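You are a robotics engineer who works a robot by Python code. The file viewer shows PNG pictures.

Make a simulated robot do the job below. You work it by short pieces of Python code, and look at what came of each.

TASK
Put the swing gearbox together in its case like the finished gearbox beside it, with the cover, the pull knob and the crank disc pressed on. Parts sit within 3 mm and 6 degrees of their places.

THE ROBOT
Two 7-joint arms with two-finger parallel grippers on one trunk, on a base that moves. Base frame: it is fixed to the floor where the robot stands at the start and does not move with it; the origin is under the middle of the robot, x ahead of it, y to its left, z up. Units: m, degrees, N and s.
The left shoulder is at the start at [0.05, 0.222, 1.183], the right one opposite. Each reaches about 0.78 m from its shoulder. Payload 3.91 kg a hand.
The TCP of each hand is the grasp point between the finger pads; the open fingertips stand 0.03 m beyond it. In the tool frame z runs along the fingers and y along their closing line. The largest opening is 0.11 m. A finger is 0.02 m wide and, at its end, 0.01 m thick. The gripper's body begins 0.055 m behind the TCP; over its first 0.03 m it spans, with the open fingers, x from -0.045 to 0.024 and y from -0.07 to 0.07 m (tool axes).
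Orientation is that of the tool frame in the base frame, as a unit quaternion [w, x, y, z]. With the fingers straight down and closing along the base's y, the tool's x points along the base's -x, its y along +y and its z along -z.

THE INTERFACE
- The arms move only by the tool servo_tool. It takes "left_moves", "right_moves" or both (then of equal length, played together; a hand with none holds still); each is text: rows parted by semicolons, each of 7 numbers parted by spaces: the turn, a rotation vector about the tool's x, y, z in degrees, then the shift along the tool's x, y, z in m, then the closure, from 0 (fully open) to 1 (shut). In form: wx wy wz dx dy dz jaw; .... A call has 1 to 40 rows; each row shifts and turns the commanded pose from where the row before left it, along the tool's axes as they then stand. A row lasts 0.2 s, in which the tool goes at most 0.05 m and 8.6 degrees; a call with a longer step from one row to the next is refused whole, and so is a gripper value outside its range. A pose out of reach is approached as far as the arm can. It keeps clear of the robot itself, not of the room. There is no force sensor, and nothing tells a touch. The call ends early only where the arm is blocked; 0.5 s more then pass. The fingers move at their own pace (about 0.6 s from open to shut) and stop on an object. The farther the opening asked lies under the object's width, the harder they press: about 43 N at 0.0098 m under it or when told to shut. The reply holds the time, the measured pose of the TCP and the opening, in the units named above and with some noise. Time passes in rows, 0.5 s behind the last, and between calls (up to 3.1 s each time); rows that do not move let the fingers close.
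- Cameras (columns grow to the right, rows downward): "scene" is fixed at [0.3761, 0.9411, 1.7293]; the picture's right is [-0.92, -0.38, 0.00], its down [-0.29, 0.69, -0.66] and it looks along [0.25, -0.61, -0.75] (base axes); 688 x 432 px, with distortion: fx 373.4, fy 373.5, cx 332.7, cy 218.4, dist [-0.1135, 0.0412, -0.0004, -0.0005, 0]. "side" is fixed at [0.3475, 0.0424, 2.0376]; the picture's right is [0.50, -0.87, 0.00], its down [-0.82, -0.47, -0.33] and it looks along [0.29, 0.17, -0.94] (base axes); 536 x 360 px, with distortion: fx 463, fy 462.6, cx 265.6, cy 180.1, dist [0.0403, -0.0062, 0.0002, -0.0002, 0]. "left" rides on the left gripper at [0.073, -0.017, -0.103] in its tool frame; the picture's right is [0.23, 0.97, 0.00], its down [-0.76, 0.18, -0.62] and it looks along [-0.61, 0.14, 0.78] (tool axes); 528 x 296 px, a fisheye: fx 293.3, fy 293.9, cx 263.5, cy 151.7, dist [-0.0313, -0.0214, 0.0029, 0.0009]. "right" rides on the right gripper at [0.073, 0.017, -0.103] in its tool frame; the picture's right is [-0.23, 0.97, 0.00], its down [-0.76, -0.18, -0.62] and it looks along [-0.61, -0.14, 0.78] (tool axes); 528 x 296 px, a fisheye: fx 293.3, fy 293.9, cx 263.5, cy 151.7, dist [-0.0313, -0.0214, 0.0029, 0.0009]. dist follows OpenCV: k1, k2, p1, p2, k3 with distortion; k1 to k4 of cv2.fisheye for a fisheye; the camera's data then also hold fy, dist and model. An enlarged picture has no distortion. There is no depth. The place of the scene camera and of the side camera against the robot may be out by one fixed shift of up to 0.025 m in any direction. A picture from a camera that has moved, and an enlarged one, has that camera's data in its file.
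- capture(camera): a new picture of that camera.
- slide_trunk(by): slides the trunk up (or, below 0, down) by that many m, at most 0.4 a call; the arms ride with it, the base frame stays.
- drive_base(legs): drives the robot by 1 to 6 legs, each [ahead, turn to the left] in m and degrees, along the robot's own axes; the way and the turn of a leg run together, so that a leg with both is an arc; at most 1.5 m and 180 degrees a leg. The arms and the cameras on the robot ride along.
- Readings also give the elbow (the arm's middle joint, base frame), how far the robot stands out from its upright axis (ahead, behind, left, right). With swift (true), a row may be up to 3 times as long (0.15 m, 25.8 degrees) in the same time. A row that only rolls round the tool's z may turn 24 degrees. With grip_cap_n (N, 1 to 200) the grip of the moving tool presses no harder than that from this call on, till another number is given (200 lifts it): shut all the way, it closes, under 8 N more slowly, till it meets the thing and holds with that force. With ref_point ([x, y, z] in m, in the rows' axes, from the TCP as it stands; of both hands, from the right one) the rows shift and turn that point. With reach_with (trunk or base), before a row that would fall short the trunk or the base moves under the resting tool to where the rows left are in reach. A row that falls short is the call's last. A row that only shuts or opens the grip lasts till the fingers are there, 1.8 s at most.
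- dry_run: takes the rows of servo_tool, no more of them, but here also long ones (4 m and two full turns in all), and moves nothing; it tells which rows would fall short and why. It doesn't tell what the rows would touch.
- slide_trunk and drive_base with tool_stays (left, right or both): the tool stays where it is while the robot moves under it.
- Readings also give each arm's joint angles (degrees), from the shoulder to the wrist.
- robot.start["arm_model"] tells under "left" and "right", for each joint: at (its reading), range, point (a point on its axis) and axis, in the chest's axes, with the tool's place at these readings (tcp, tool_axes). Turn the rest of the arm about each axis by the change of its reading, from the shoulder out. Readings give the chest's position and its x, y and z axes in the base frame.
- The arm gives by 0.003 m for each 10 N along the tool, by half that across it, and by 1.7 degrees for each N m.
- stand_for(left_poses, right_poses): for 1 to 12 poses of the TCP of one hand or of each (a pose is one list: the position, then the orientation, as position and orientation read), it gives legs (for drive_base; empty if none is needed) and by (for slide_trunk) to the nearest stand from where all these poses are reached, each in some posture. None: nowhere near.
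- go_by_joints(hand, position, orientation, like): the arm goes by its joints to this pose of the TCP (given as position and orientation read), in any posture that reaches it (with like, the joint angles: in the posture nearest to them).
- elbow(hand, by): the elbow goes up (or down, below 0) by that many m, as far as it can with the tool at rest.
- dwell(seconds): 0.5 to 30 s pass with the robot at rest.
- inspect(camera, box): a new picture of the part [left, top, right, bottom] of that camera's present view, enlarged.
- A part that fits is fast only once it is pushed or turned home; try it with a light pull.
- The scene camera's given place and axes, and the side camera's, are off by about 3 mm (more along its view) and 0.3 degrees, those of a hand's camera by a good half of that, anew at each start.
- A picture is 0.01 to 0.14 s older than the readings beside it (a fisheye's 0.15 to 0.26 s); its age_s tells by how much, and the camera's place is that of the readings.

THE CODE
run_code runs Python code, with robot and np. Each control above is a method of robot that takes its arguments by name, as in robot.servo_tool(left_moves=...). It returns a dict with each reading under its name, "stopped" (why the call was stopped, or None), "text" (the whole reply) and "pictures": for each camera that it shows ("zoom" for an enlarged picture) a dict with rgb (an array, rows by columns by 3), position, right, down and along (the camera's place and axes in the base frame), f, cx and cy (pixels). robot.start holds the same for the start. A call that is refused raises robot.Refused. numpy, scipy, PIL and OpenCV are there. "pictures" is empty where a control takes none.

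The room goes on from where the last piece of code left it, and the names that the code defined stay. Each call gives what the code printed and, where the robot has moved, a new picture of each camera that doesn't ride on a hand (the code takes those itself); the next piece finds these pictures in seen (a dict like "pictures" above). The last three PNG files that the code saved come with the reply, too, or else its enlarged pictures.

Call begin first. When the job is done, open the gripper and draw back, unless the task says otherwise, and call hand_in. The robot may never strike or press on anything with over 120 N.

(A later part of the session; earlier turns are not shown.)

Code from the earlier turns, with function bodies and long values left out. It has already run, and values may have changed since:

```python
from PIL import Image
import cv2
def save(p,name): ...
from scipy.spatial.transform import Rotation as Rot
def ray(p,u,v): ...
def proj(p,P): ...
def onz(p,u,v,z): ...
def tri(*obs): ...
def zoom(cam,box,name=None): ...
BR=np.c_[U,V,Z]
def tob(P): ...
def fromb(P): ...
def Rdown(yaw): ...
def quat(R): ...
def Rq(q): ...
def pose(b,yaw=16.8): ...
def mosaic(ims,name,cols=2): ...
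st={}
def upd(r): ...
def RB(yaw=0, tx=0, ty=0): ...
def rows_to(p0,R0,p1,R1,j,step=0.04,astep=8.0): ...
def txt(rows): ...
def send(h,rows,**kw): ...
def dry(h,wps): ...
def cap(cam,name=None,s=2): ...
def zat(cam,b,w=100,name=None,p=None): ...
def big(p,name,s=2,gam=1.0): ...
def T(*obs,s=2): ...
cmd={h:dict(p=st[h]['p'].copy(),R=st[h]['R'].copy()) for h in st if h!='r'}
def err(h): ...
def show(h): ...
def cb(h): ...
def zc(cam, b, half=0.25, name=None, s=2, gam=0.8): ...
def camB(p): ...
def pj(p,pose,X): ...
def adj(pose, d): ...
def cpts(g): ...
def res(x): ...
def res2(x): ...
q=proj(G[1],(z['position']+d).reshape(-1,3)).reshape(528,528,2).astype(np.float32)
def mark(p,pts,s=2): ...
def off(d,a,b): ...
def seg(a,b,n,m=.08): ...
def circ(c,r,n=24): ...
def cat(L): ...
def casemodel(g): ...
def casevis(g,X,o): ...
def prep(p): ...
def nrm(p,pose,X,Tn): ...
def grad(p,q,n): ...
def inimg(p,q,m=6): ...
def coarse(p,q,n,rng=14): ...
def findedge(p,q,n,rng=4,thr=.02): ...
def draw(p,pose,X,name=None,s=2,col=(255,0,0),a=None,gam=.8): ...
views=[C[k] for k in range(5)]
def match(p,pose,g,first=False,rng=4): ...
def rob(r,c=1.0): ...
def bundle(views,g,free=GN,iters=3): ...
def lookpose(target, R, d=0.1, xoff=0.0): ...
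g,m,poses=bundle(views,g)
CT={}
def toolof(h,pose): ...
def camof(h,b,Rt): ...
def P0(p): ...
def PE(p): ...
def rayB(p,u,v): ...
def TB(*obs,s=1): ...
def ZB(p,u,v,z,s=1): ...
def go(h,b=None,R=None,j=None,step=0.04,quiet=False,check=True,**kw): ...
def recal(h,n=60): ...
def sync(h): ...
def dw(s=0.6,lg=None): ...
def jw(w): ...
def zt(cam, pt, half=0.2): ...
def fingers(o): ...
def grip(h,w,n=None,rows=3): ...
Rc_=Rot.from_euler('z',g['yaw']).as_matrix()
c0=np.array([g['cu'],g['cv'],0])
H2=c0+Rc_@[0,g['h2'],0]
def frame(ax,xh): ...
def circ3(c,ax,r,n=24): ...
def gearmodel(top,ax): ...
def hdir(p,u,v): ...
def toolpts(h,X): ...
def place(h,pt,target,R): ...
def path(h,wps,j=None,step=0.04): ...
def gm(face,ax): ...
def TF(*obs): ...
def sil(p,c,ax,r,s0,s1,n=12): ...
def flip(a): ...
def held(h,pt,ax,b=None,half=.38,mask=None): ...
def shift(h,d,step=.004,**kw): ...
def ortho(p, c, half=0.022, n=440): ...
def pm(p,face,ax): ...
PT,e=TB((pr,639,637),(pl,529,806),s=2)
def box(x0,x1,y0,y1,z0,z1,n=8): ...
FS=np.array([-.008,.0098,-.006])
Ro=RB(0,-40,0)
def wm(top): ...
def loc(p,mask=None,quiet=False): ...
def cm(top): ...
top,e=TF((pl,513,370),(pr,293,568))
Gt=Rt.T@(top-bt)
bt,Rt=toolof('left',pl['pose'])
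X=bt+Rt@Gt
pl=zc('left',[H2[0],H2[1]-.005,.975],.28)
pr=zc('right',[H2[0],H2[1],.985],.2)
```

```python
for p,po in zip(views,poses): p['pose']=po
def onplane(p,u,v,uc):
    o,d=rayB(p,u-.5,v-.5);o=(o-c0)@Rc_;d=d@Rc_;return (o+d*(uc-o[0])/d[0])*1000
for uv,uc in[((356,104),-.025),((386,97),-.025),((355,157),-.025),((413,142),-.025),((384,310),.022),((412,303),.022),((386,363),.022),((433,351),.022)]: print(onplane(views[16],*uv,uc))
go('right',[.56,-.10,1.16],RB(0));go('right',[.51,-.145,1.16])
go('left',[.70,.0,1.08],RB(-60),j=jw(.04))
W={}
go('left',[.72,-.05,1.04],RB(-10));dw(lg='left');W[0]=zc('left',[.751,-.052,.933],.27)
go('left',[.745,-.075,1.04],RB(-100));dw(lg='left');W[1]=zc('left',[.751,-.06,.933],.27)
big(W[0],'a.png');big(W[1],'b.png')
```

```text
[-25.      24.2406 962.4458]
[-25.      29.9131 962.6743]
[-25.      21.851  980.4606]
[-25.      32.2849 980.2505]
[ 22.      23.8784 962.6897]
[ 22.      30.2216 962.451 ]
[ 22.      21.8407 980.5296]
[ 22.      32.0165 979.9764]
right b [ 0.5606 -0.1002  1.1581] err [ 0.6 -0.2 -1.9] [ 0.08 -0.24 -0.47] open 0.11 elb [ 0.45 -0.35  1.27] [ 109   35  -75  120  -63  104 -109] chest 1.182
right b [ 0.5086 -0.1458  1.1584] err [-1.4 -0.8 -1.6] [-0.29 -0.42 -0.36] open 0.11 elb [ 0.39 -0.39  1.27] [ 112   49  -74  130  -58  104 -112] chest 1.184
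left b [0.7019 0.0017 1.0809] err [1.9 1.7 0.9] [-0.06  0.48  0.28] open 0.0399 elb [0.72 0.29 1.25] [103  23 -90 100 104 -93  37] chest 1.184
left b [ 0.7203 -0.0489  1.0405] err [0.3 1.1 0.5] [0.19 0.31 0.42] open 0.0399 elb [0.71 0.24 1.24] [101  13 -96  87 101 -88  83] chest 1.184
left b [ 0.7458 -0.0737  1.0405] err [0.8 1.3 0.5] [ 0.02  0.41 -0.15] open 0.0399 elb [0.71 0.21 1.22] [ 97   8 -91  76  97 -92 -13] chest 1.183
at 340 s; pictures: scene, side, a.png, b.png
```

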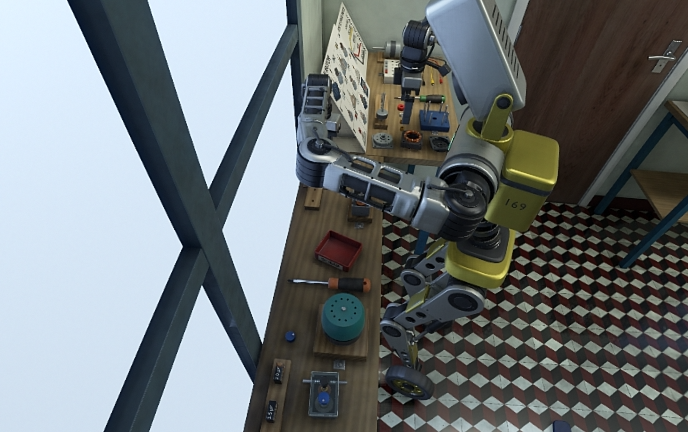

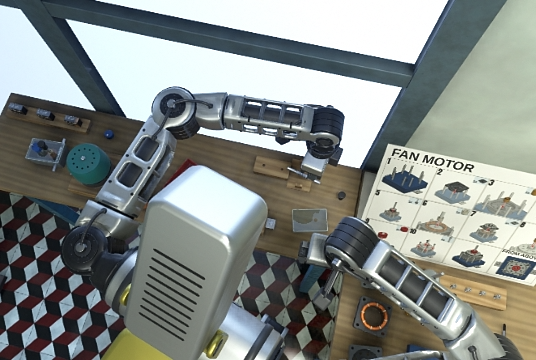

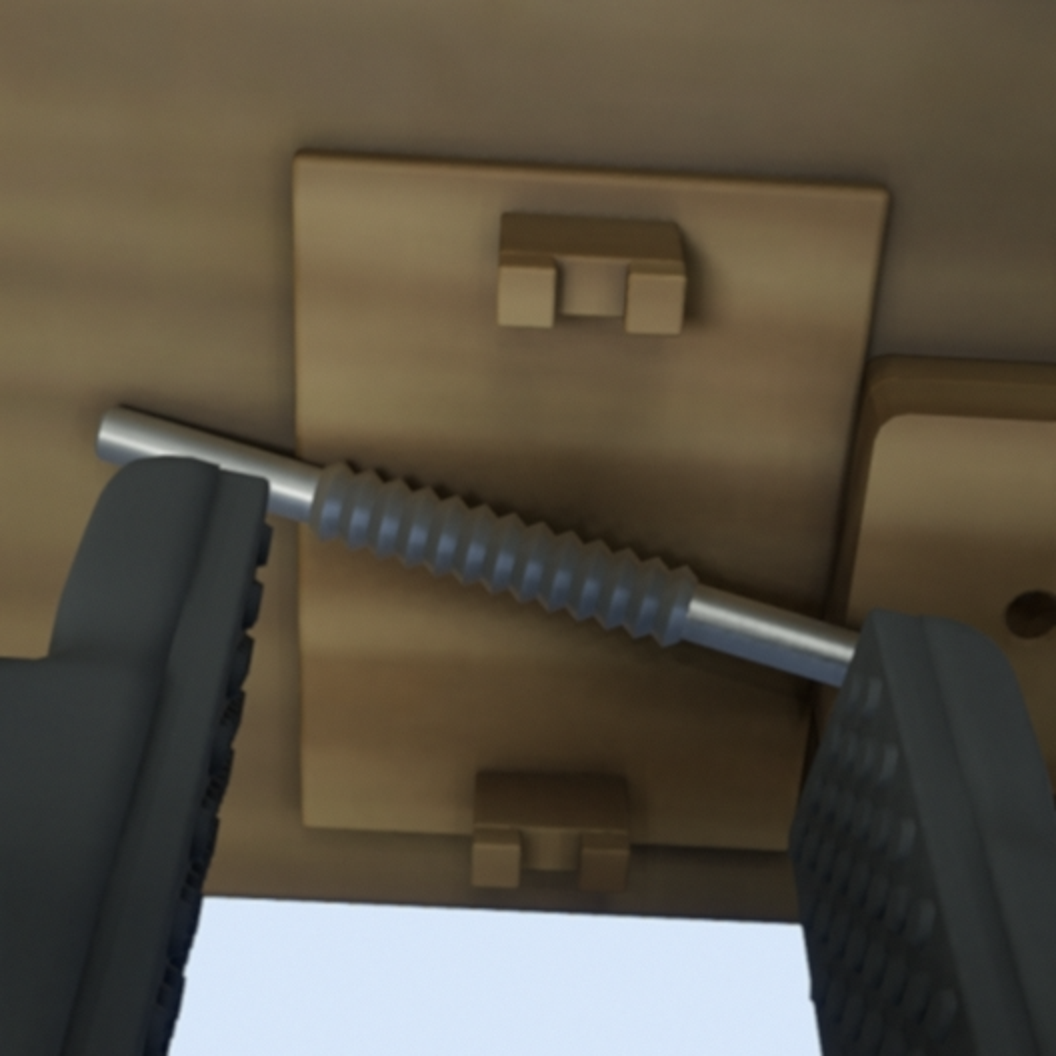

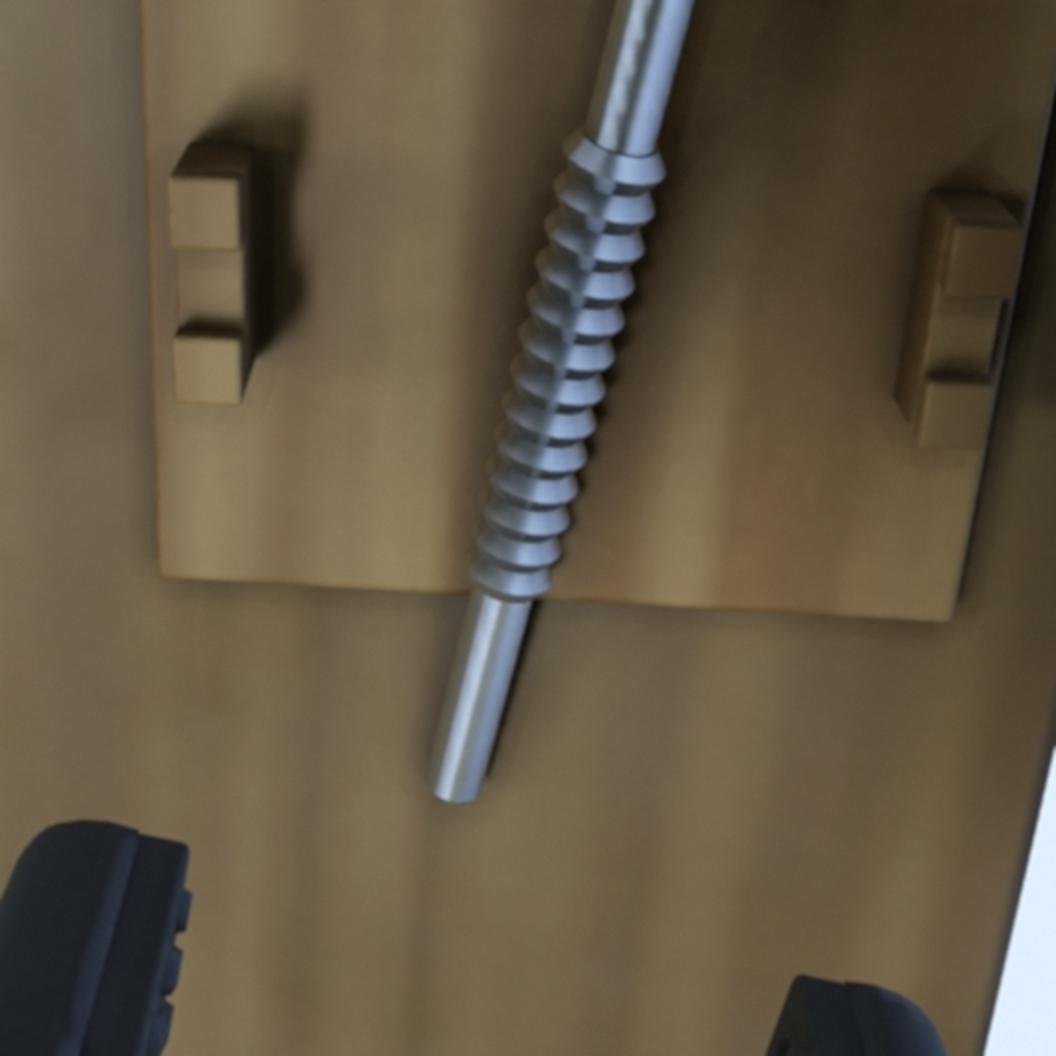

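```python
recal('left')
WL,e=TB((W[0],108,434),(W[1],456,790),s=2);print(WL,e)
T1,e=TB((W[0],316,496),(W[1],507,586),s=2);print(T1,e)
T2,e=TB((W[0],689,612),(W[1],621,142),s=2);print(T2,e)
print('plate',TB((W[0],295,157),(W[1],162,577),s=2),TB((W[0],305,824),(W[1],951,620),s=2))
wd=(T2-WL)/np.linalg.norm(T2-WL);print(wd,np.linalg.norm(T1-WL),np.linalg.norm(T2-T1),np.degrees(np.arcsin(wd[2])),np.degrees(np.arctan2(wd[0],wd[1])))
```

```text
left recal 13 [0.13 0.36 0.37] [-0.02  0.12  0.09] rms [1.06 0.71 0.77 0.5  0.93 0.95]
[ 0.7454 -0.0968  0.9223] [0.18, 0.18]
[ 0.7495 -0.0738  0.926 ] [0.47, 0.47]
[ 0.7567 -0.033   0.935 ] [0.52, 0.52]
plate (array([ 0.7148, -0.0758,  0.9227]), [0.37, 0.37]) (array([ 0.7952, -0.0763,  0.9216]), [0.39, 0.39])
[0.1712 0.9664 0.1918] 0.023623392224501324 0.042447557388622215 11.055422718325156 10.045694418849667
at 340 s; pictures: none, as the robot has not moved
```

```python
WL=(ZB(W[0],108,434,.9245,2)+ZB(W[1],456,790,.9245,2))/2;print(WL)
wh=np.array([np.sin(np.radians(10)),np.cos(np.radians(10)),0]);Pw=WL+wh*.005
go('left',[Pw[0],Pw[1],.99],RB(-100),j=jw(.016),step=.012);go('left',[Pw[0],Pw[1],.96],step=.006);dw(lg='left')
p=zt('left',[0,0,.033],.2)
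def raytool(p,u,v,z):
    o,Rc=CT[p['cam']];d=Rc.T@np.array([(u-p['cx'])/p['f'],(v-p['cy'])/p['f'],1]);return o+d*(z-o[2])/d[2]
draw(p,CT['left'],np.vstack([fingers(st['left']['o']),seg((-.005,0,.0355),(.04,0,.0267),16,0)[0]]),'a.png')
```

```text
[ 0.7449 -0.0961  0.9245]
left b [ 0.7445 -0.0908  0.9899] err [-1.2  0.4 -0.1] [ 0.22 -0.14  0.09] open 0.0161 elb [0.71 0.19 1.2 ] [ 92   5 -94  72  93 -87 -13] chest 1.189
left b [ 0.7467 -0.0905  0.9604] err [1.  0.7 0.4] [ 0.22 -0.14  0.09] open 0.0161 elb [0.71 0.19 1.18] [ 89   5 -96  72  91 -84 -13] chest 1.189
at 343 s; pictures: scene, side, a.png
```

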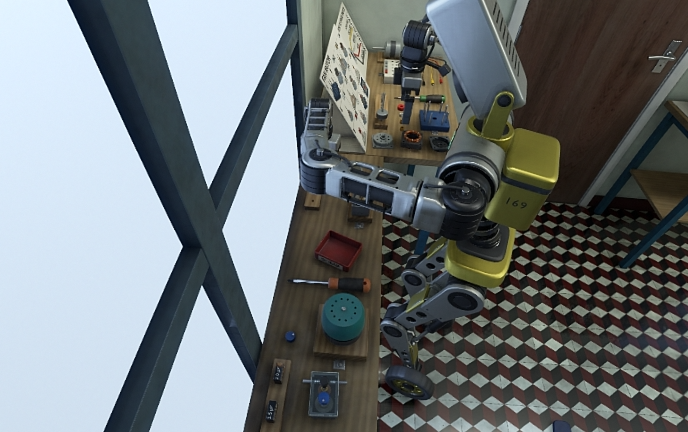

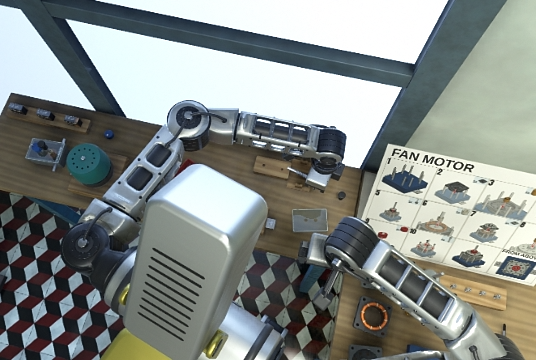

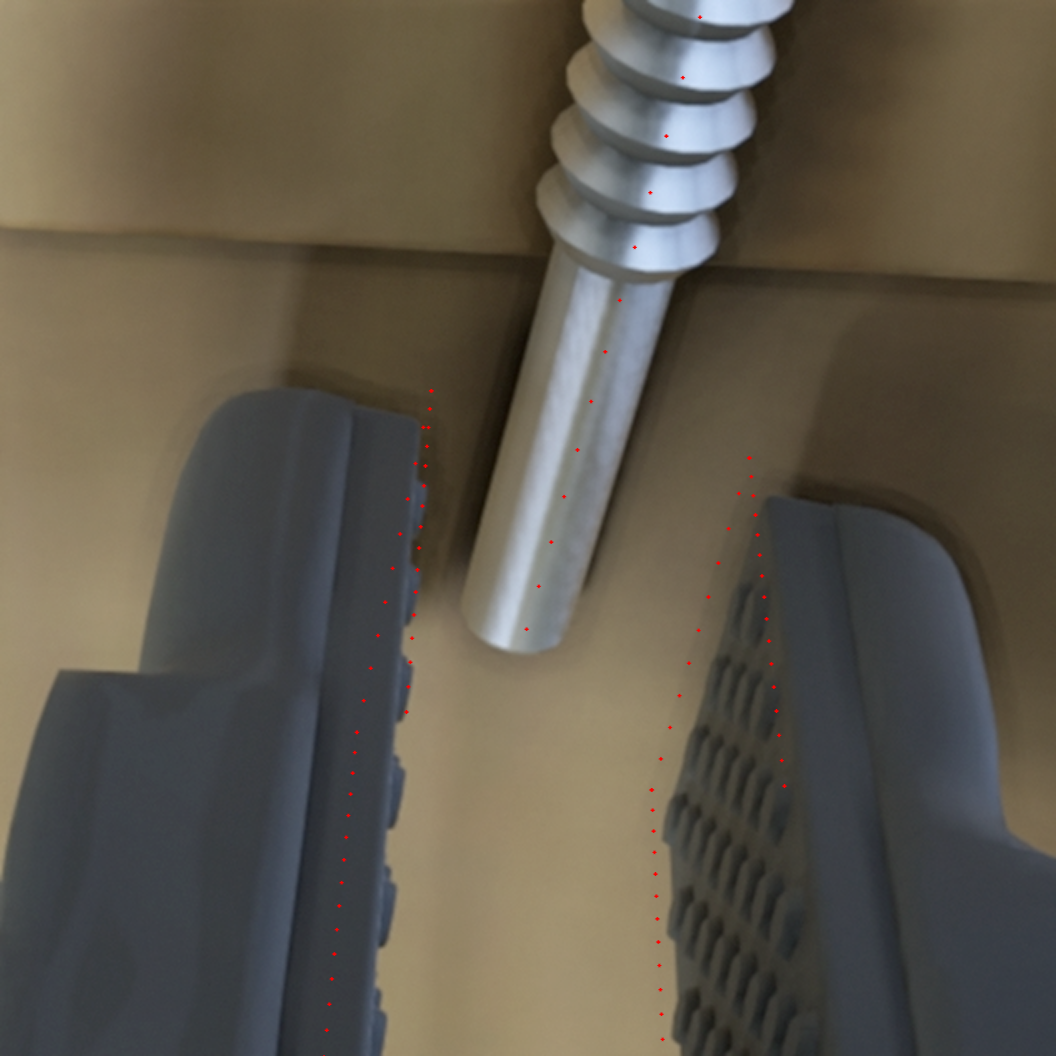

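```python
def track(p0,p1,u,v,r=28,R_=70):
    g0=cv2.cvtColor(p0['rgb'],cv2.COLOR_RGB2GRAY).astype(np.float32);g1=cv2.cvtColor(p1['rgb'],cv2.COLOR_RGB2GRAY).astype(np.float32)
    t=g0[v-r:v+r,u-r:u+r];x0=max(0,u-R_+int(p1['cx']-p0['cx']));y0=max(0,v-R_+int(p1['cy']-p0['cy']));s=g1[y0:y0+2*R_,x0:x0+2*R_]
    m=cv2.matchTemplate(s,t,cv2.TM_CCOEFF_NORMED);j,i=np.unravel_index(m.argmax(),m.shape)
    sub=lambda a,b,c:.5*(a-c)/(a-2*b+c)
    return x0+i+r+sub(*m[j,i-1:i+2]),y0+j+r+sub(*m[j-1:j+2,i])
p0=p
for z in[.956,.9545,.953,.952,.951,.950]:
    go('left',[Pw[0]-.0004,Pw[1],z],step=.002,quiet=True);dw(.5)
    q=zt('left',[0,0,.033],.2);u,v=track(p0,q,258,305)
    print(z,err('left')[0].round(1),(raytool(q,u,v,.0355)*1000).round(2))
save(q,'a.png')
```

```text
0.956 [ 0.3 -1.   0.6] [-6.25 -0.46 35.5 ]
0.9545 [ 0.4  1.1 -0.3] [-8.03  0.07 35.5 ]
0.953 [0.1 0.1 0.4] [-8.36 -0.   35.5 ]
0.952 [0.5 0.2 1.1] [-9.18  0.12 35.5 ]
Traceback (most recent call last):
  File "code71", line 11, in <module>
    q=zt('left',[0,0,.033],.2);u,v=track(p0,q,258,305)
                                   ~~~~~^^^^^^^^^^^^^^
  File "code71", line 7, in track
    return x0+i+r+sub(*m[j,i-1:i+2]),y0+j+r+sub(*m[j-1:j+2,i])
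                                            ~~~^^^^^^^^^^^^^^^
TypeError: track.<locals>.<lambda>() missing 1 required positional argument: 'c'
at 349 s; pictures: scene, side, 715_zoom.png, 719_zoom.png, 723_zoom.png
```

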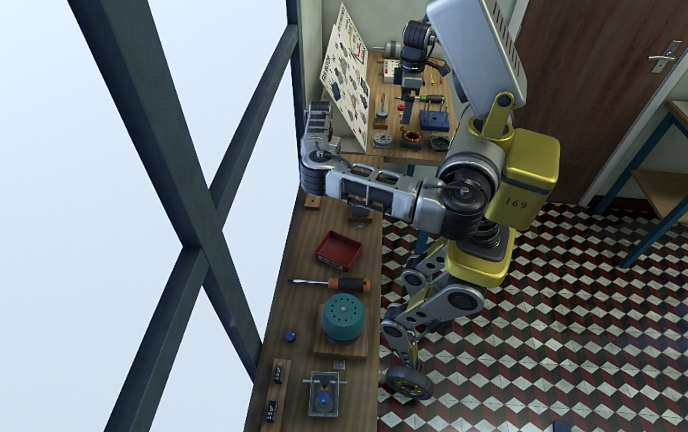

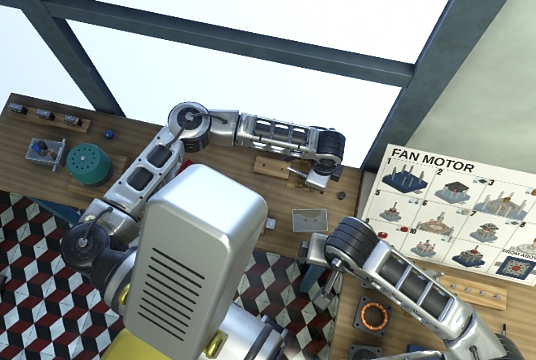

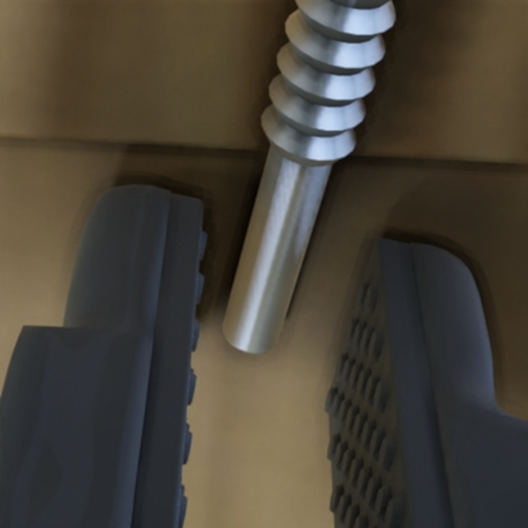

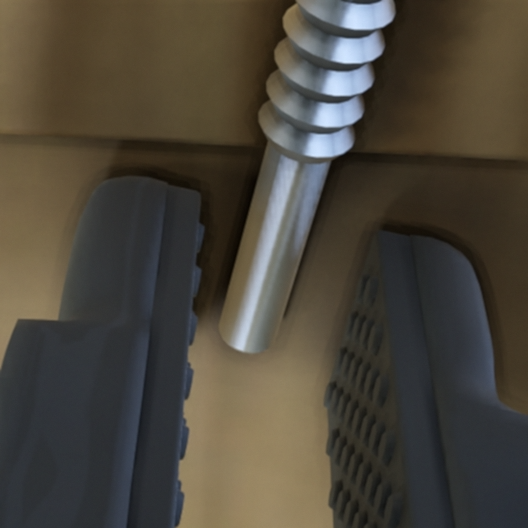

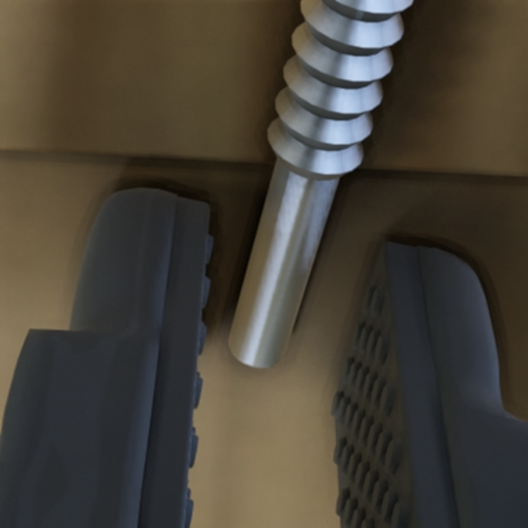

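```python
p0=q;print(raytool(p0,257,350,.0355)*1000)
for z in[.950,.949]:
    go('left',[Pw[0]-.0004,Pw[1],z],step=.002,quiet=True);dw(.5)
    q=zt('left',[0,0,.033],.2);u,v=track(p0,q,257,350)
    print(z,err('left')[0].round(1),(raytool(q,u,v,.0355)*1000).round(2))
save(q,'a.png')
```

```text
[-10.2211   0.5075  35.5   ]
0.95 [0.1 0.7 2. ] [-10.89   0.69  35.5 ]
0.949 [-0.  -0.8  2.6] [-11.17   0.82  35.5 ]
at 351 s; pictures: scene, side, a.png
```

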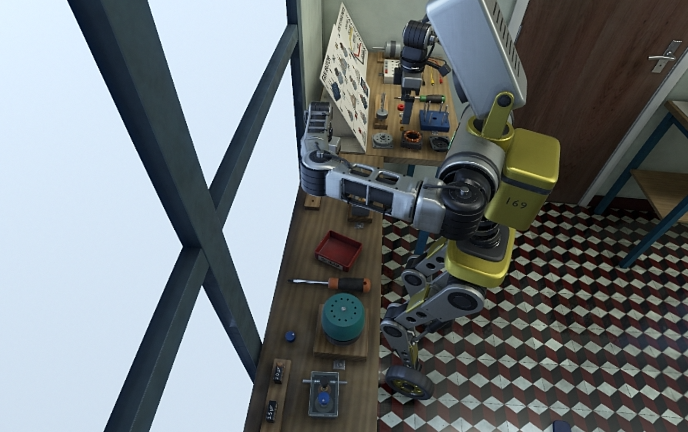

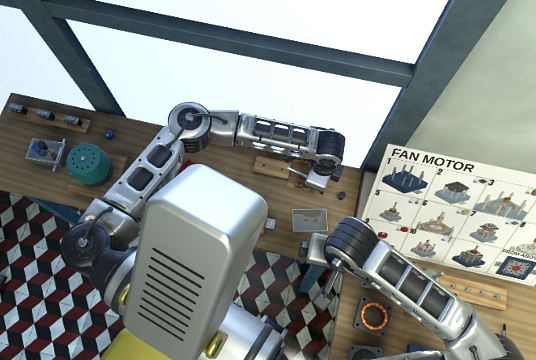

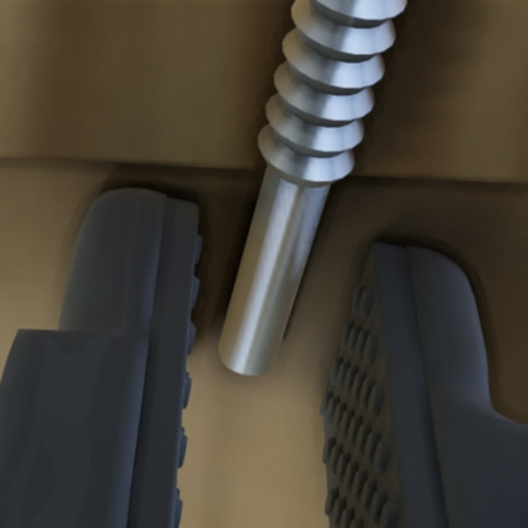

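```python
go('left',[Pw[0]-.0002,Pw[1],.9516],step=.002)
grip('left',0,40,6);dw()
pb=zt('left',[.015,0,.028],.28)
shift('left',[0,0,.012],step=.002);dw(1.0)
pc=zt('left',[.015,0,.028],.28);print(st['left']['o'])
ps=zat('side',np.array([.752,-.052,.94])-FS,60)
mosaic([pb,pc,ps],'a.png',3)
```

```text
left b [ 0.7454 -0.0924  0.9533] err [-0.1 -1.2  1.7] [ 0.22 -0.14  0.09] open 0.0161 elb [0.71 0.19 1.18] [ 88   5 -96  72  90 -84 -13] chest 1.189
left opening 0.0046
left b [ 0.7455 -0.0922  0.9635] err [-0.1 -1.  -0.1] [ 0.06 -0.1   0.09] open 0.0046 elb [0.71 0.19 1.18] [ 89   5 -95  72  90 -85 -13] chest 1.189
0.0046
at 356 s; pictures: scene, side, a.png
```

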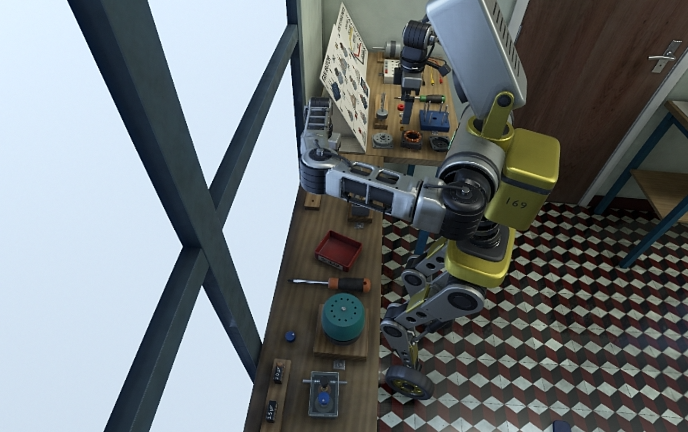

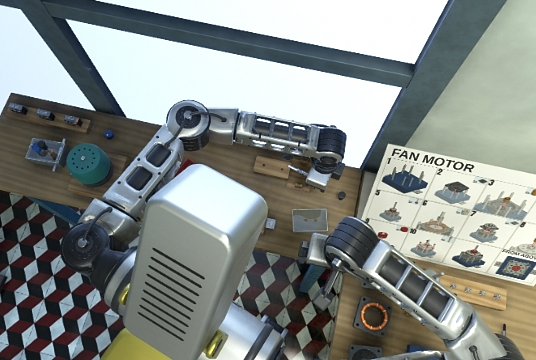

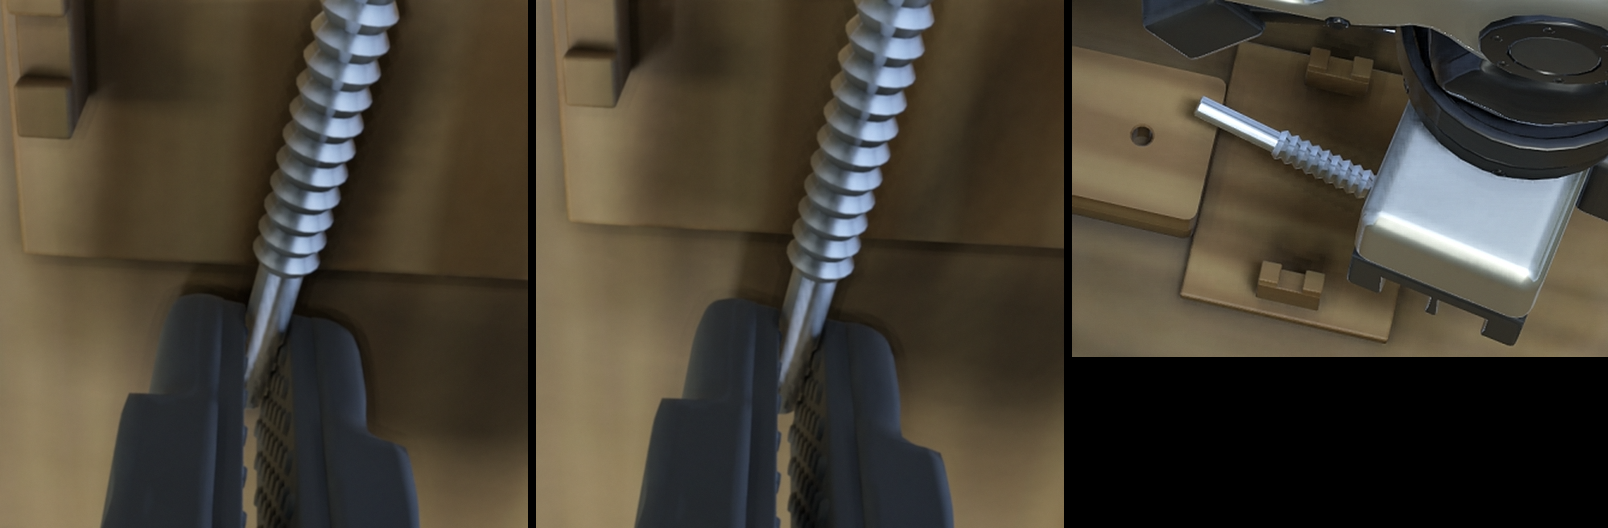

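```python
We=np.array([-.005,0,.0275]);Wd=np.array([.9814,0,-.1918]);WLEN=.0896;Wc=We+Wd*WLEN/2
NC=c0+Rc_@[0,.027,0];yawc=np.degrees(g['yaw']);print(NC)
Rw=RB(yawc,0,-11.06)
go('left',[Pw[0],Pw[1],1.0],step=.005)
go('left',[.745,.0,1.03],RB(-70,0,-5),step=.007);print(st['left']['o'])
go('left',[.735,.09,1.03],Rw,step=.007)
go('left',place('left',Wc,[NC[0],NC[1],.995],Rw),step=.007);dw(lg='left');print(st['left']['o'])
bo2=lookpose([.614,.088,.99],Ro,.20,0);go('right',[.58,-.09,1.16],RB(0),j=jw(.02));go('right',bo2,Ro);dw(lg='right')
pl=zc('left',[.622,.08,.99],.42);pr=zc('right',[.614,.088,.985],.19)
loc(pl);loc(pr)
def wmod(p,c,d): return np.vstack([cat([circ3(c+d*s,d,.0025,12) for s in(-WLEN/2,-.021,.021,WLEN/2)])[0],sil(p,c,d,.0025,.022,.044,6)[0],sil(p,c,d,.0025,-.044,-.022,6)[0]])
cw=np.array([NC[0],NC[1],.995]);du=Rc_@[1,0,0]
def circ3(c,ax,r,n=24):
    Rm=frame(np.array(ax,float),np.array([.5,.623,.05]));X,Tn=circ((0,0,0),r,n);return X@Rm.T+c,Tn@Rm.T
for p,n in[(pl,'a.png'),(pr,'b.png')]:
    Image.fromarray(flip(draw(p,PE(p),wmod(p,cw,du)))).save(n)
```

```text
[0.6143 0.0887 0.    ]
left b [ 0.7461 -0.0918  0.9992] err [ 0.4 -0.6 -0.8] [ 0.06 -0.1   0.09] open 0.0046 elb [0.71 0.2  1.2 ] [ 93   5 -94  72  94 -88 -13] chest 1.186
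left b [0.7452 0.0004 1.0291] err [ 0.2  0.4 -0.9] [0.2  0.29 0.06] open 0.0046 elb [0.72 0.3  1.21] [ 96  26 -92  97  94 -85  21] chest 1.190
0.0046
left b [0.7363 0.0891 1.0297] err [ 1.3 -0.9 -0.3] [-0.08  0.17  0.12] open 0.0046 elb [0.71 0.38 1.22] [100  41 -94 117  87 -90  96] chest 1.184
left b [0.6494 0.0898 1.0216] err [0.5 1.3 0.6] [0.04 0.15 0.02] open 0.0046 elb [0.71 0.36 1.23] [100  37 -94 132  88 -90 114] chest 1.184
0.0046
right b [ 0.5783 -0.0912  1.1579] err [-1.7 -1.2 -2.1] [-0.34  0.05 -0.59] open 0.0698 elb [ 0.46 -0.34  1.28] [ 111   32  -79  116  -64  102 -111] chest 1.186
right b [ 0.6138 -0.042   1.1426] err [-0.2 -1.4 -0.6] [-0.11 -0.37 -0.29] open 0.0199 elb [ 0.44 -0.38  1.2 ] [  92   40  -70  114  -58   75 -124] chest 1.181
left loc n 70 / 93 med 0.45 d [ 0.09 -0.23  0.16] [-0.   -0.01  0.05]
right loc n 77 / 89 med 0.25 d [-0.3   0.48 -0.03] [-0.07 -0.07 -0.02]
at 373 s; pictures: scene, side, a.png, b.png
```

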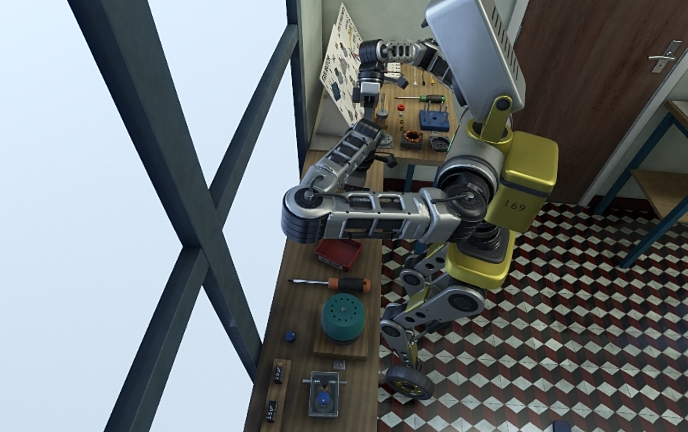

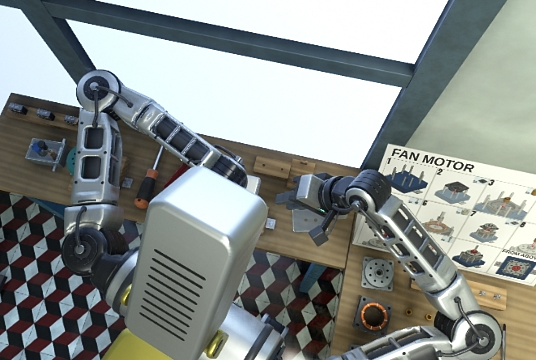

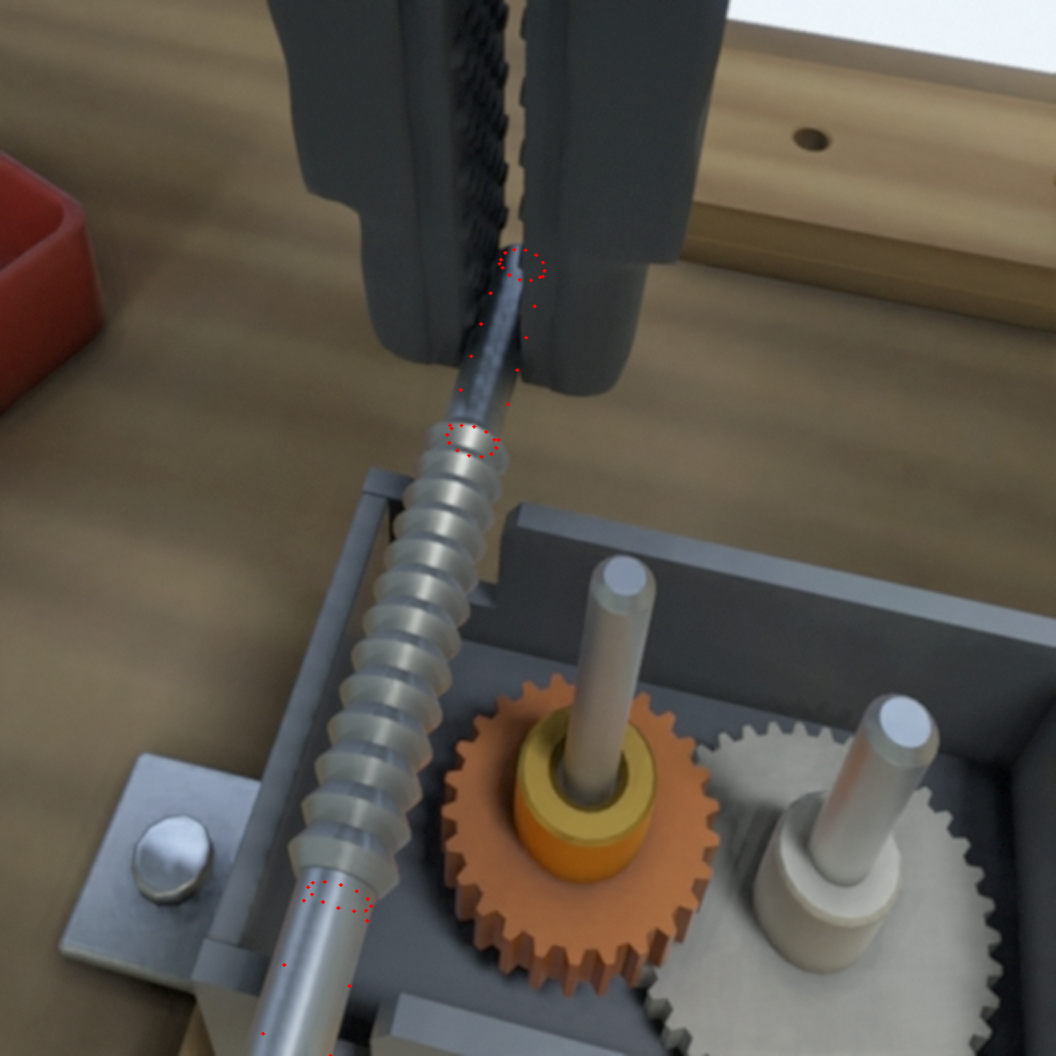

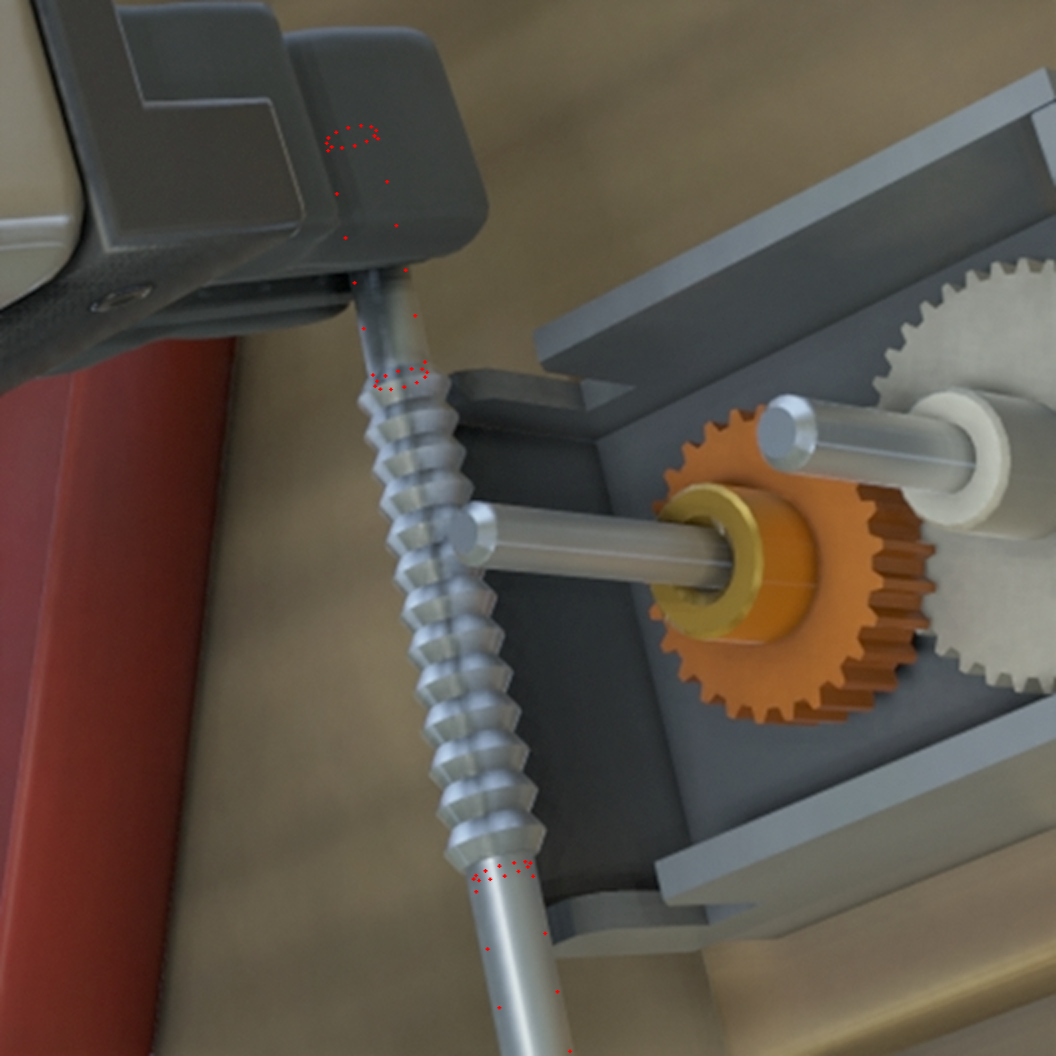

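```python
E1,e=TF((pl,469,447),(pr,403.5,392.5));print(E1,e)
E2,e=TF((pl,343.5,865),(pr,495,843.5));print(E2,e)
wc=(E1+E2)/2;wdir=(E1-E2)/np.linalg.norm(E1-E2);print((wc-cw)*1000,np.linalg.norm(E1-E2),wdir,du)
bt,Rt=toolof('left',pl['pose']);Wc2=Rt.T@(wc-bt);Wd2=Rt.T@wdir;print(Wc2,Wc,(bt-cb('left'))*1000)
```

```text
[0.6342 0.0886 0.9953] [0.2, 0.2]
[0.5956 0.0893 0.9946] [0.01, 0.01]
[ 0.5903  0.2067 -0.0346] 0.038562686091130075 [ 0.9997 -0.0177  0.0179] [ 1.     -0.0051  0.    ]
[0.0389 0.0002 0.0195] [0.039  0.     0.0189] [ 0.5176 -0.0194  0.4242]
at 373 s; pictures: none, as the robot has not moved
```

```python
def align(a,b):
    v=np.cross(a,b);return Rot.from_rotvec(v/np.linalg.norm(v)*np.arcsin(np.linalg.norm(v))).as_matrix()
Qa=align(wdir,du);Rw2=BR@Qa@BR.T@cmd['left']['R']
d0=bt-cb('left')
go('left',np.array([NC[0],NC[1],.984])-Qa@Rt@Wc2-d0,Rw2,step=.002);dw(lg='left')
def wcheck(z):
    global pl,pr
    pl=zc('left',[.622,.08,.985],.42);pr=zc('right',[.614,.088,.978],.19);loc(pl);loc(pr)
    bt,Rt=toolof('left',pl['pose']);X=bt+Rt@Wc2;print('worm',(X-[NC[0],NC[1],0])*1000,Rt@Wd2-du)
    c=np.array([NC[0],NC[1],X[2]])
    for p,n in[(pl,'a.png'),(pr,'b.png')]:
        Image.fromarray(flip(draw(p,PE(p),np.vstack([wmod(p,c,du),cat([circ3(c+du*s,du,.004,16) for s in(-.0193,.0193)])[0]])))).save(n)
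    return X
X=wcheck(.984)
```

```text
left b [0.6471 0.0889 1.0099] err [-1.7  0.1  0.5] [ 0.03  0.16 -0.25] open 0.0046 elb [0.71 0.36 1.22] [ 99  37 -95 132  87 -90 115] chest 1.181
left loc n 80 / 100 med 0.55 d [-0.25 -0.66 -0.4 ] [-0.05 -0.09 -0.01]
right loc n 97 / 103 med 0.25 d [-0.08  0.27  0.01] [-0.09 -0.03 -0.03]
worm [ -0.6076  -0.9437 983.5441] [-0.     -0.0029  0.0027]
at 375 s; pictures: scene, side, a.png, b.png
```

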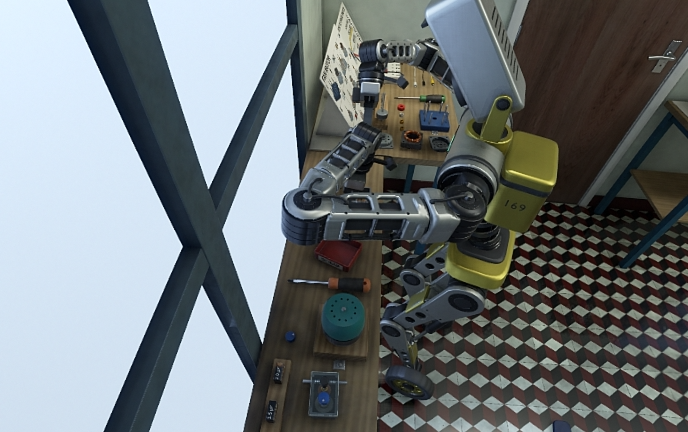

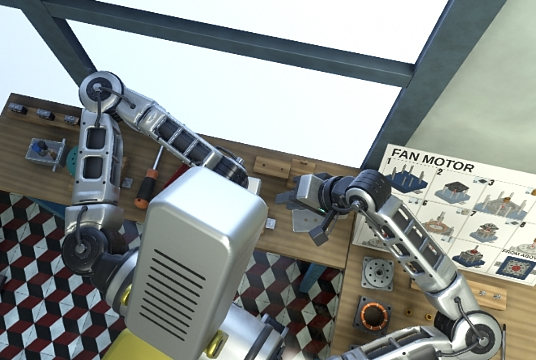

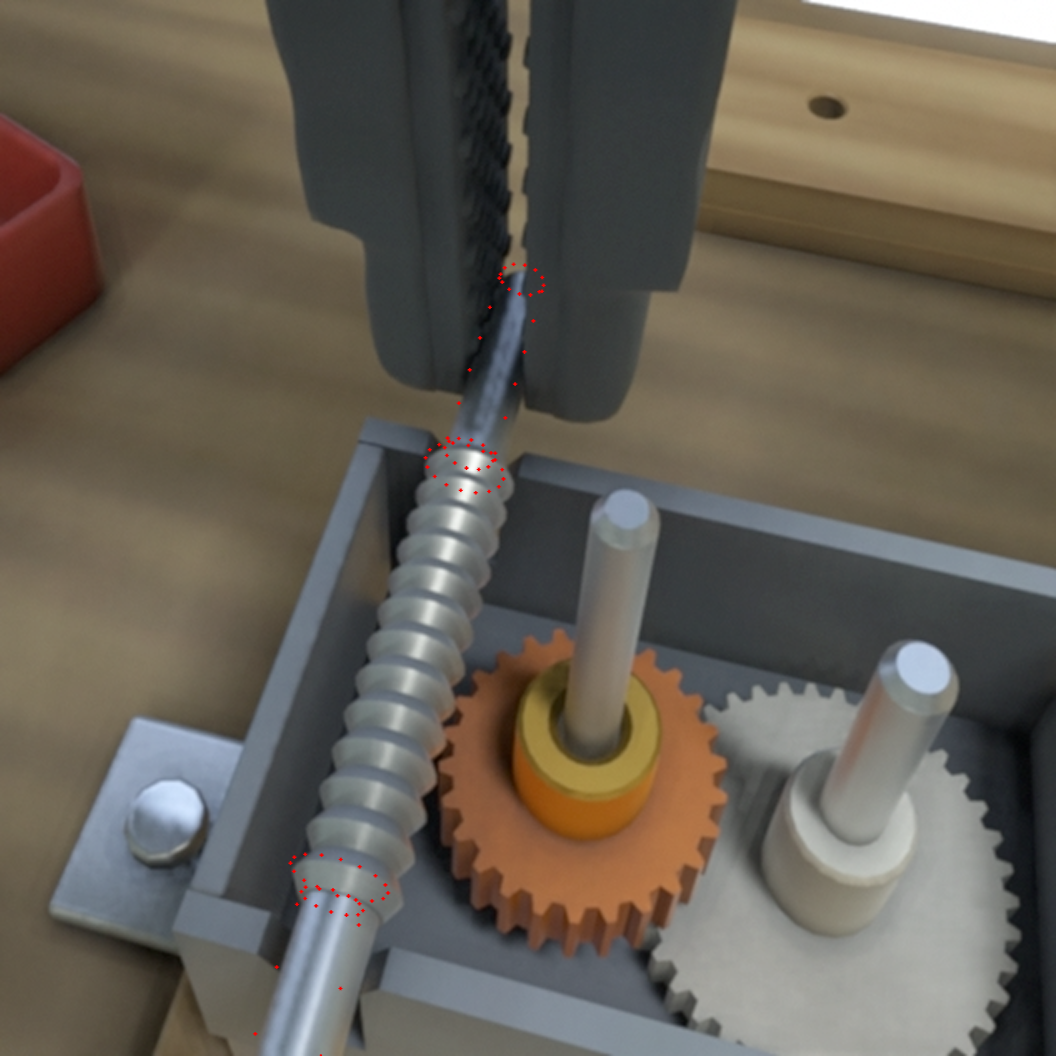

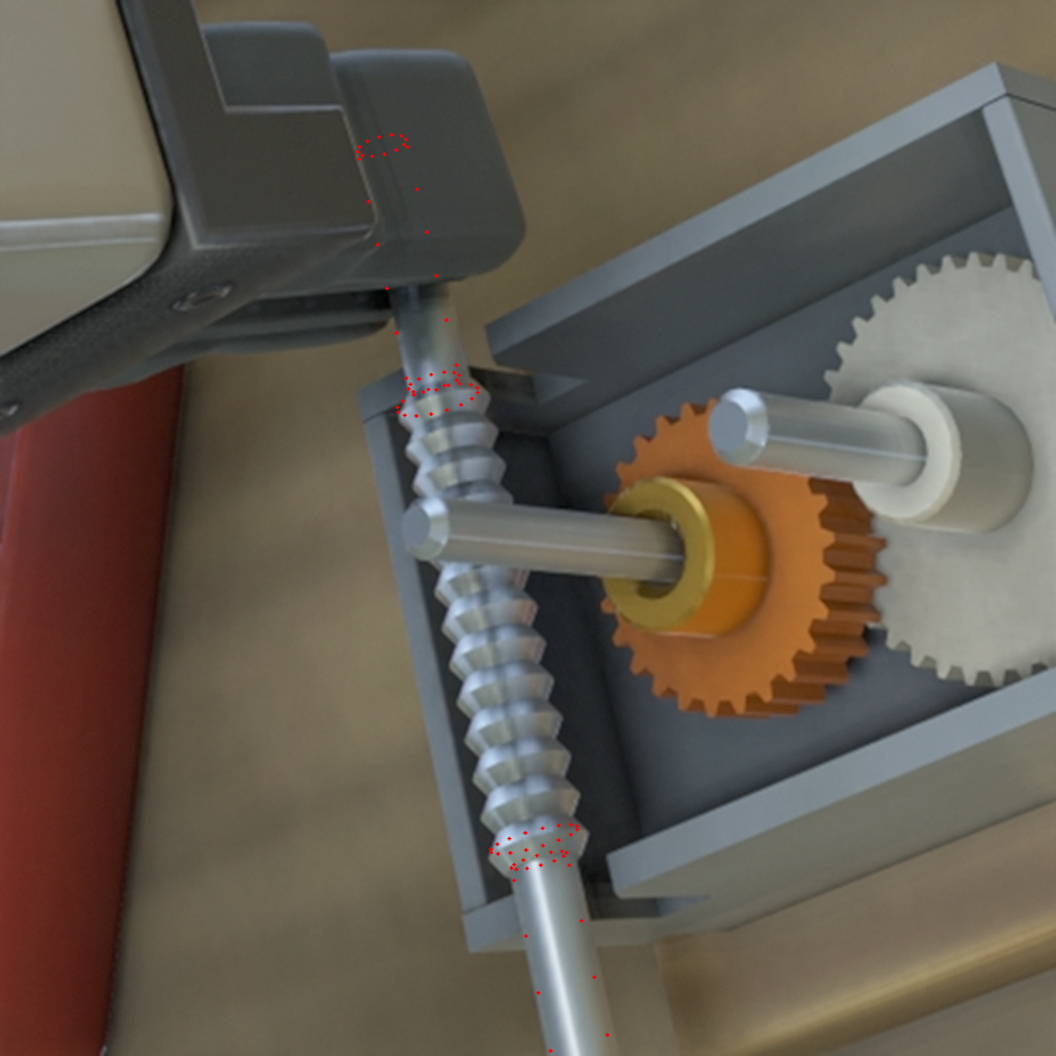

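```python
shift('left',[.0005,.0008,-.001],step=.001,quiet=True);shift('left',[0,0,-.006],step=.0015);dw(lg='left')
X=wcheck(0)
import os
a=np.array(Image.open('a.png'));b=np.array(Image.open('b.png'));mosaic([a[200:,150:700],b[200:,300:850]],'a.png');os.remove('b.png')
```

```text
left b [0.649  0.0895 1.003 ] err [-0.3 -0.   0.6] [ 0.02  0.16 -0.13] open 0.0046 elb [0.72 0.36 1.21] [ 98  37 -96 132  85 -89 115] chest 1.181
left loc n 77 / 95 med 0.28 d [-0.14 -0.5  -0.21] [-0.02 -0.05  0.05]
right loc n 97 / 102 med 0.24 d [-0.1   0.33 -0.05] [-0.08 -0.03 -0.01]
worm [  0.2275   0.0097 976.8742] [-0.     -0.003   0.0008]
at 377 s; pictures: scene, side, a.png
```

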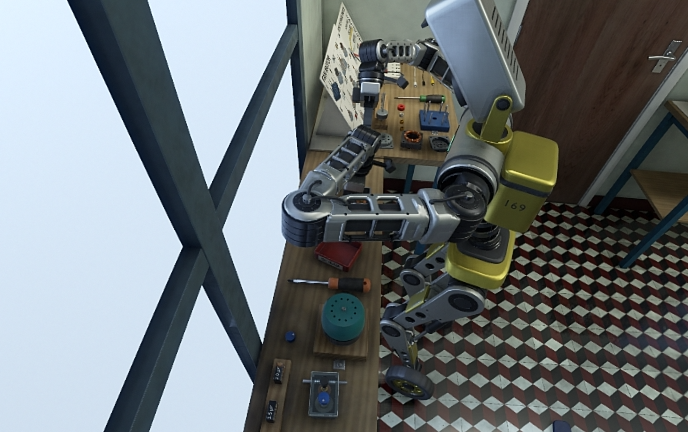

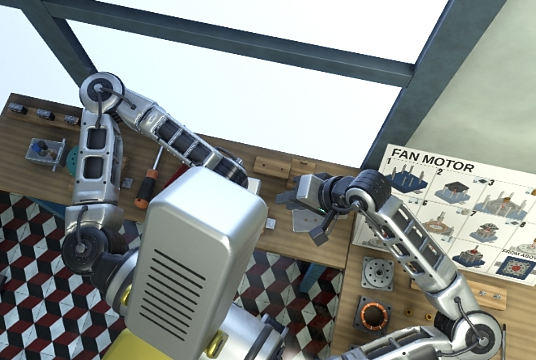

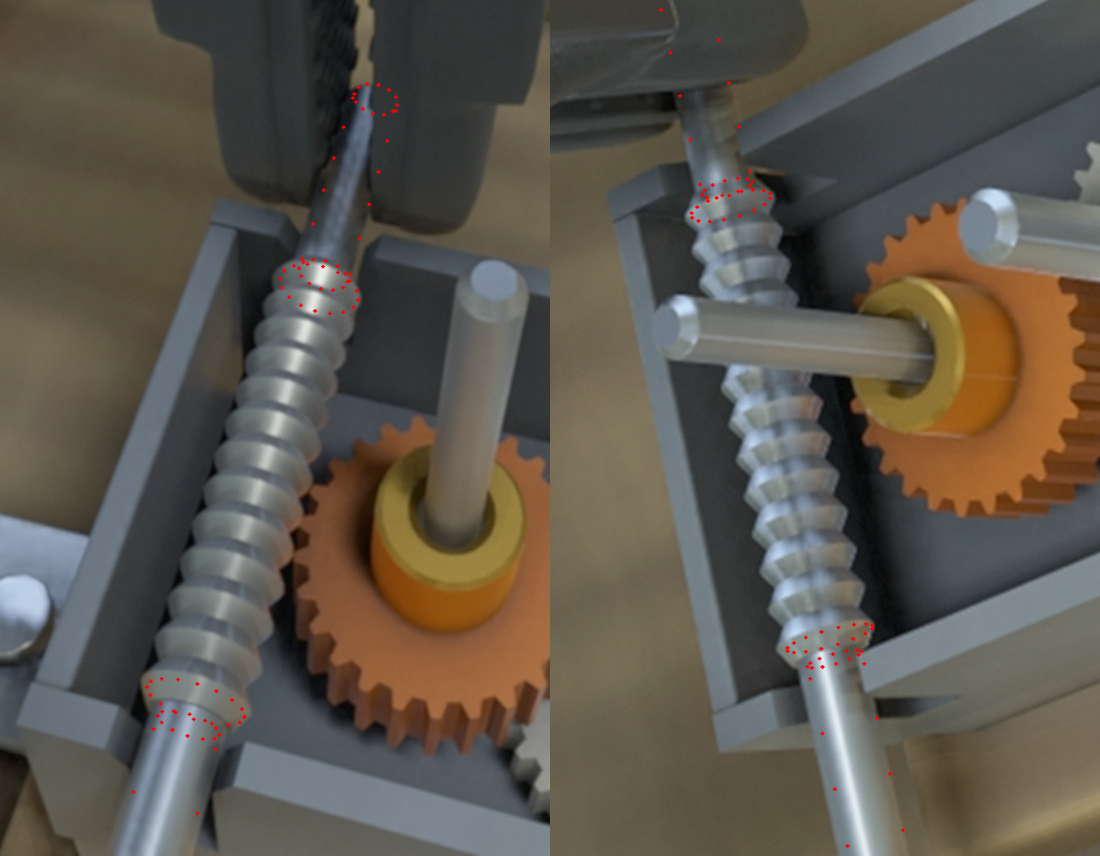

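```python
shift('left',[0,0,-.011],step=.0012);dw(lg='left')
X=wcheck(0)
a=np.array(Image.open('a.png'));b=np.array(Image.open('b.png'));mosaic([a[200:,150:700],b[200:,300:850]],'a.png');os.remove('b.png')
```

```text
left b [0.6497 0.0894 0.9917] err [ 0.4 -0.1  0.3] [ 0.02  0.16 -0.13] open 0.0046 elb [0.72 0.36 1.21] [ 96  37 -97 132  83 -89 115] chest 1.181
left loc n 77 / 95 med 0.28 d [-0.26 -0.6  -0.32] [-0.04 -0.08  0.07]
right loc n 95 / 99 med 0.25 d [-0.11  0.33 -0.06] [-0.07 -0.02 -0.02]
worm [  0.4253   0.0441 965.5086] [-0.     -0.0023  0.0018]
at 380 s; pictures: scene, side, a.png
```

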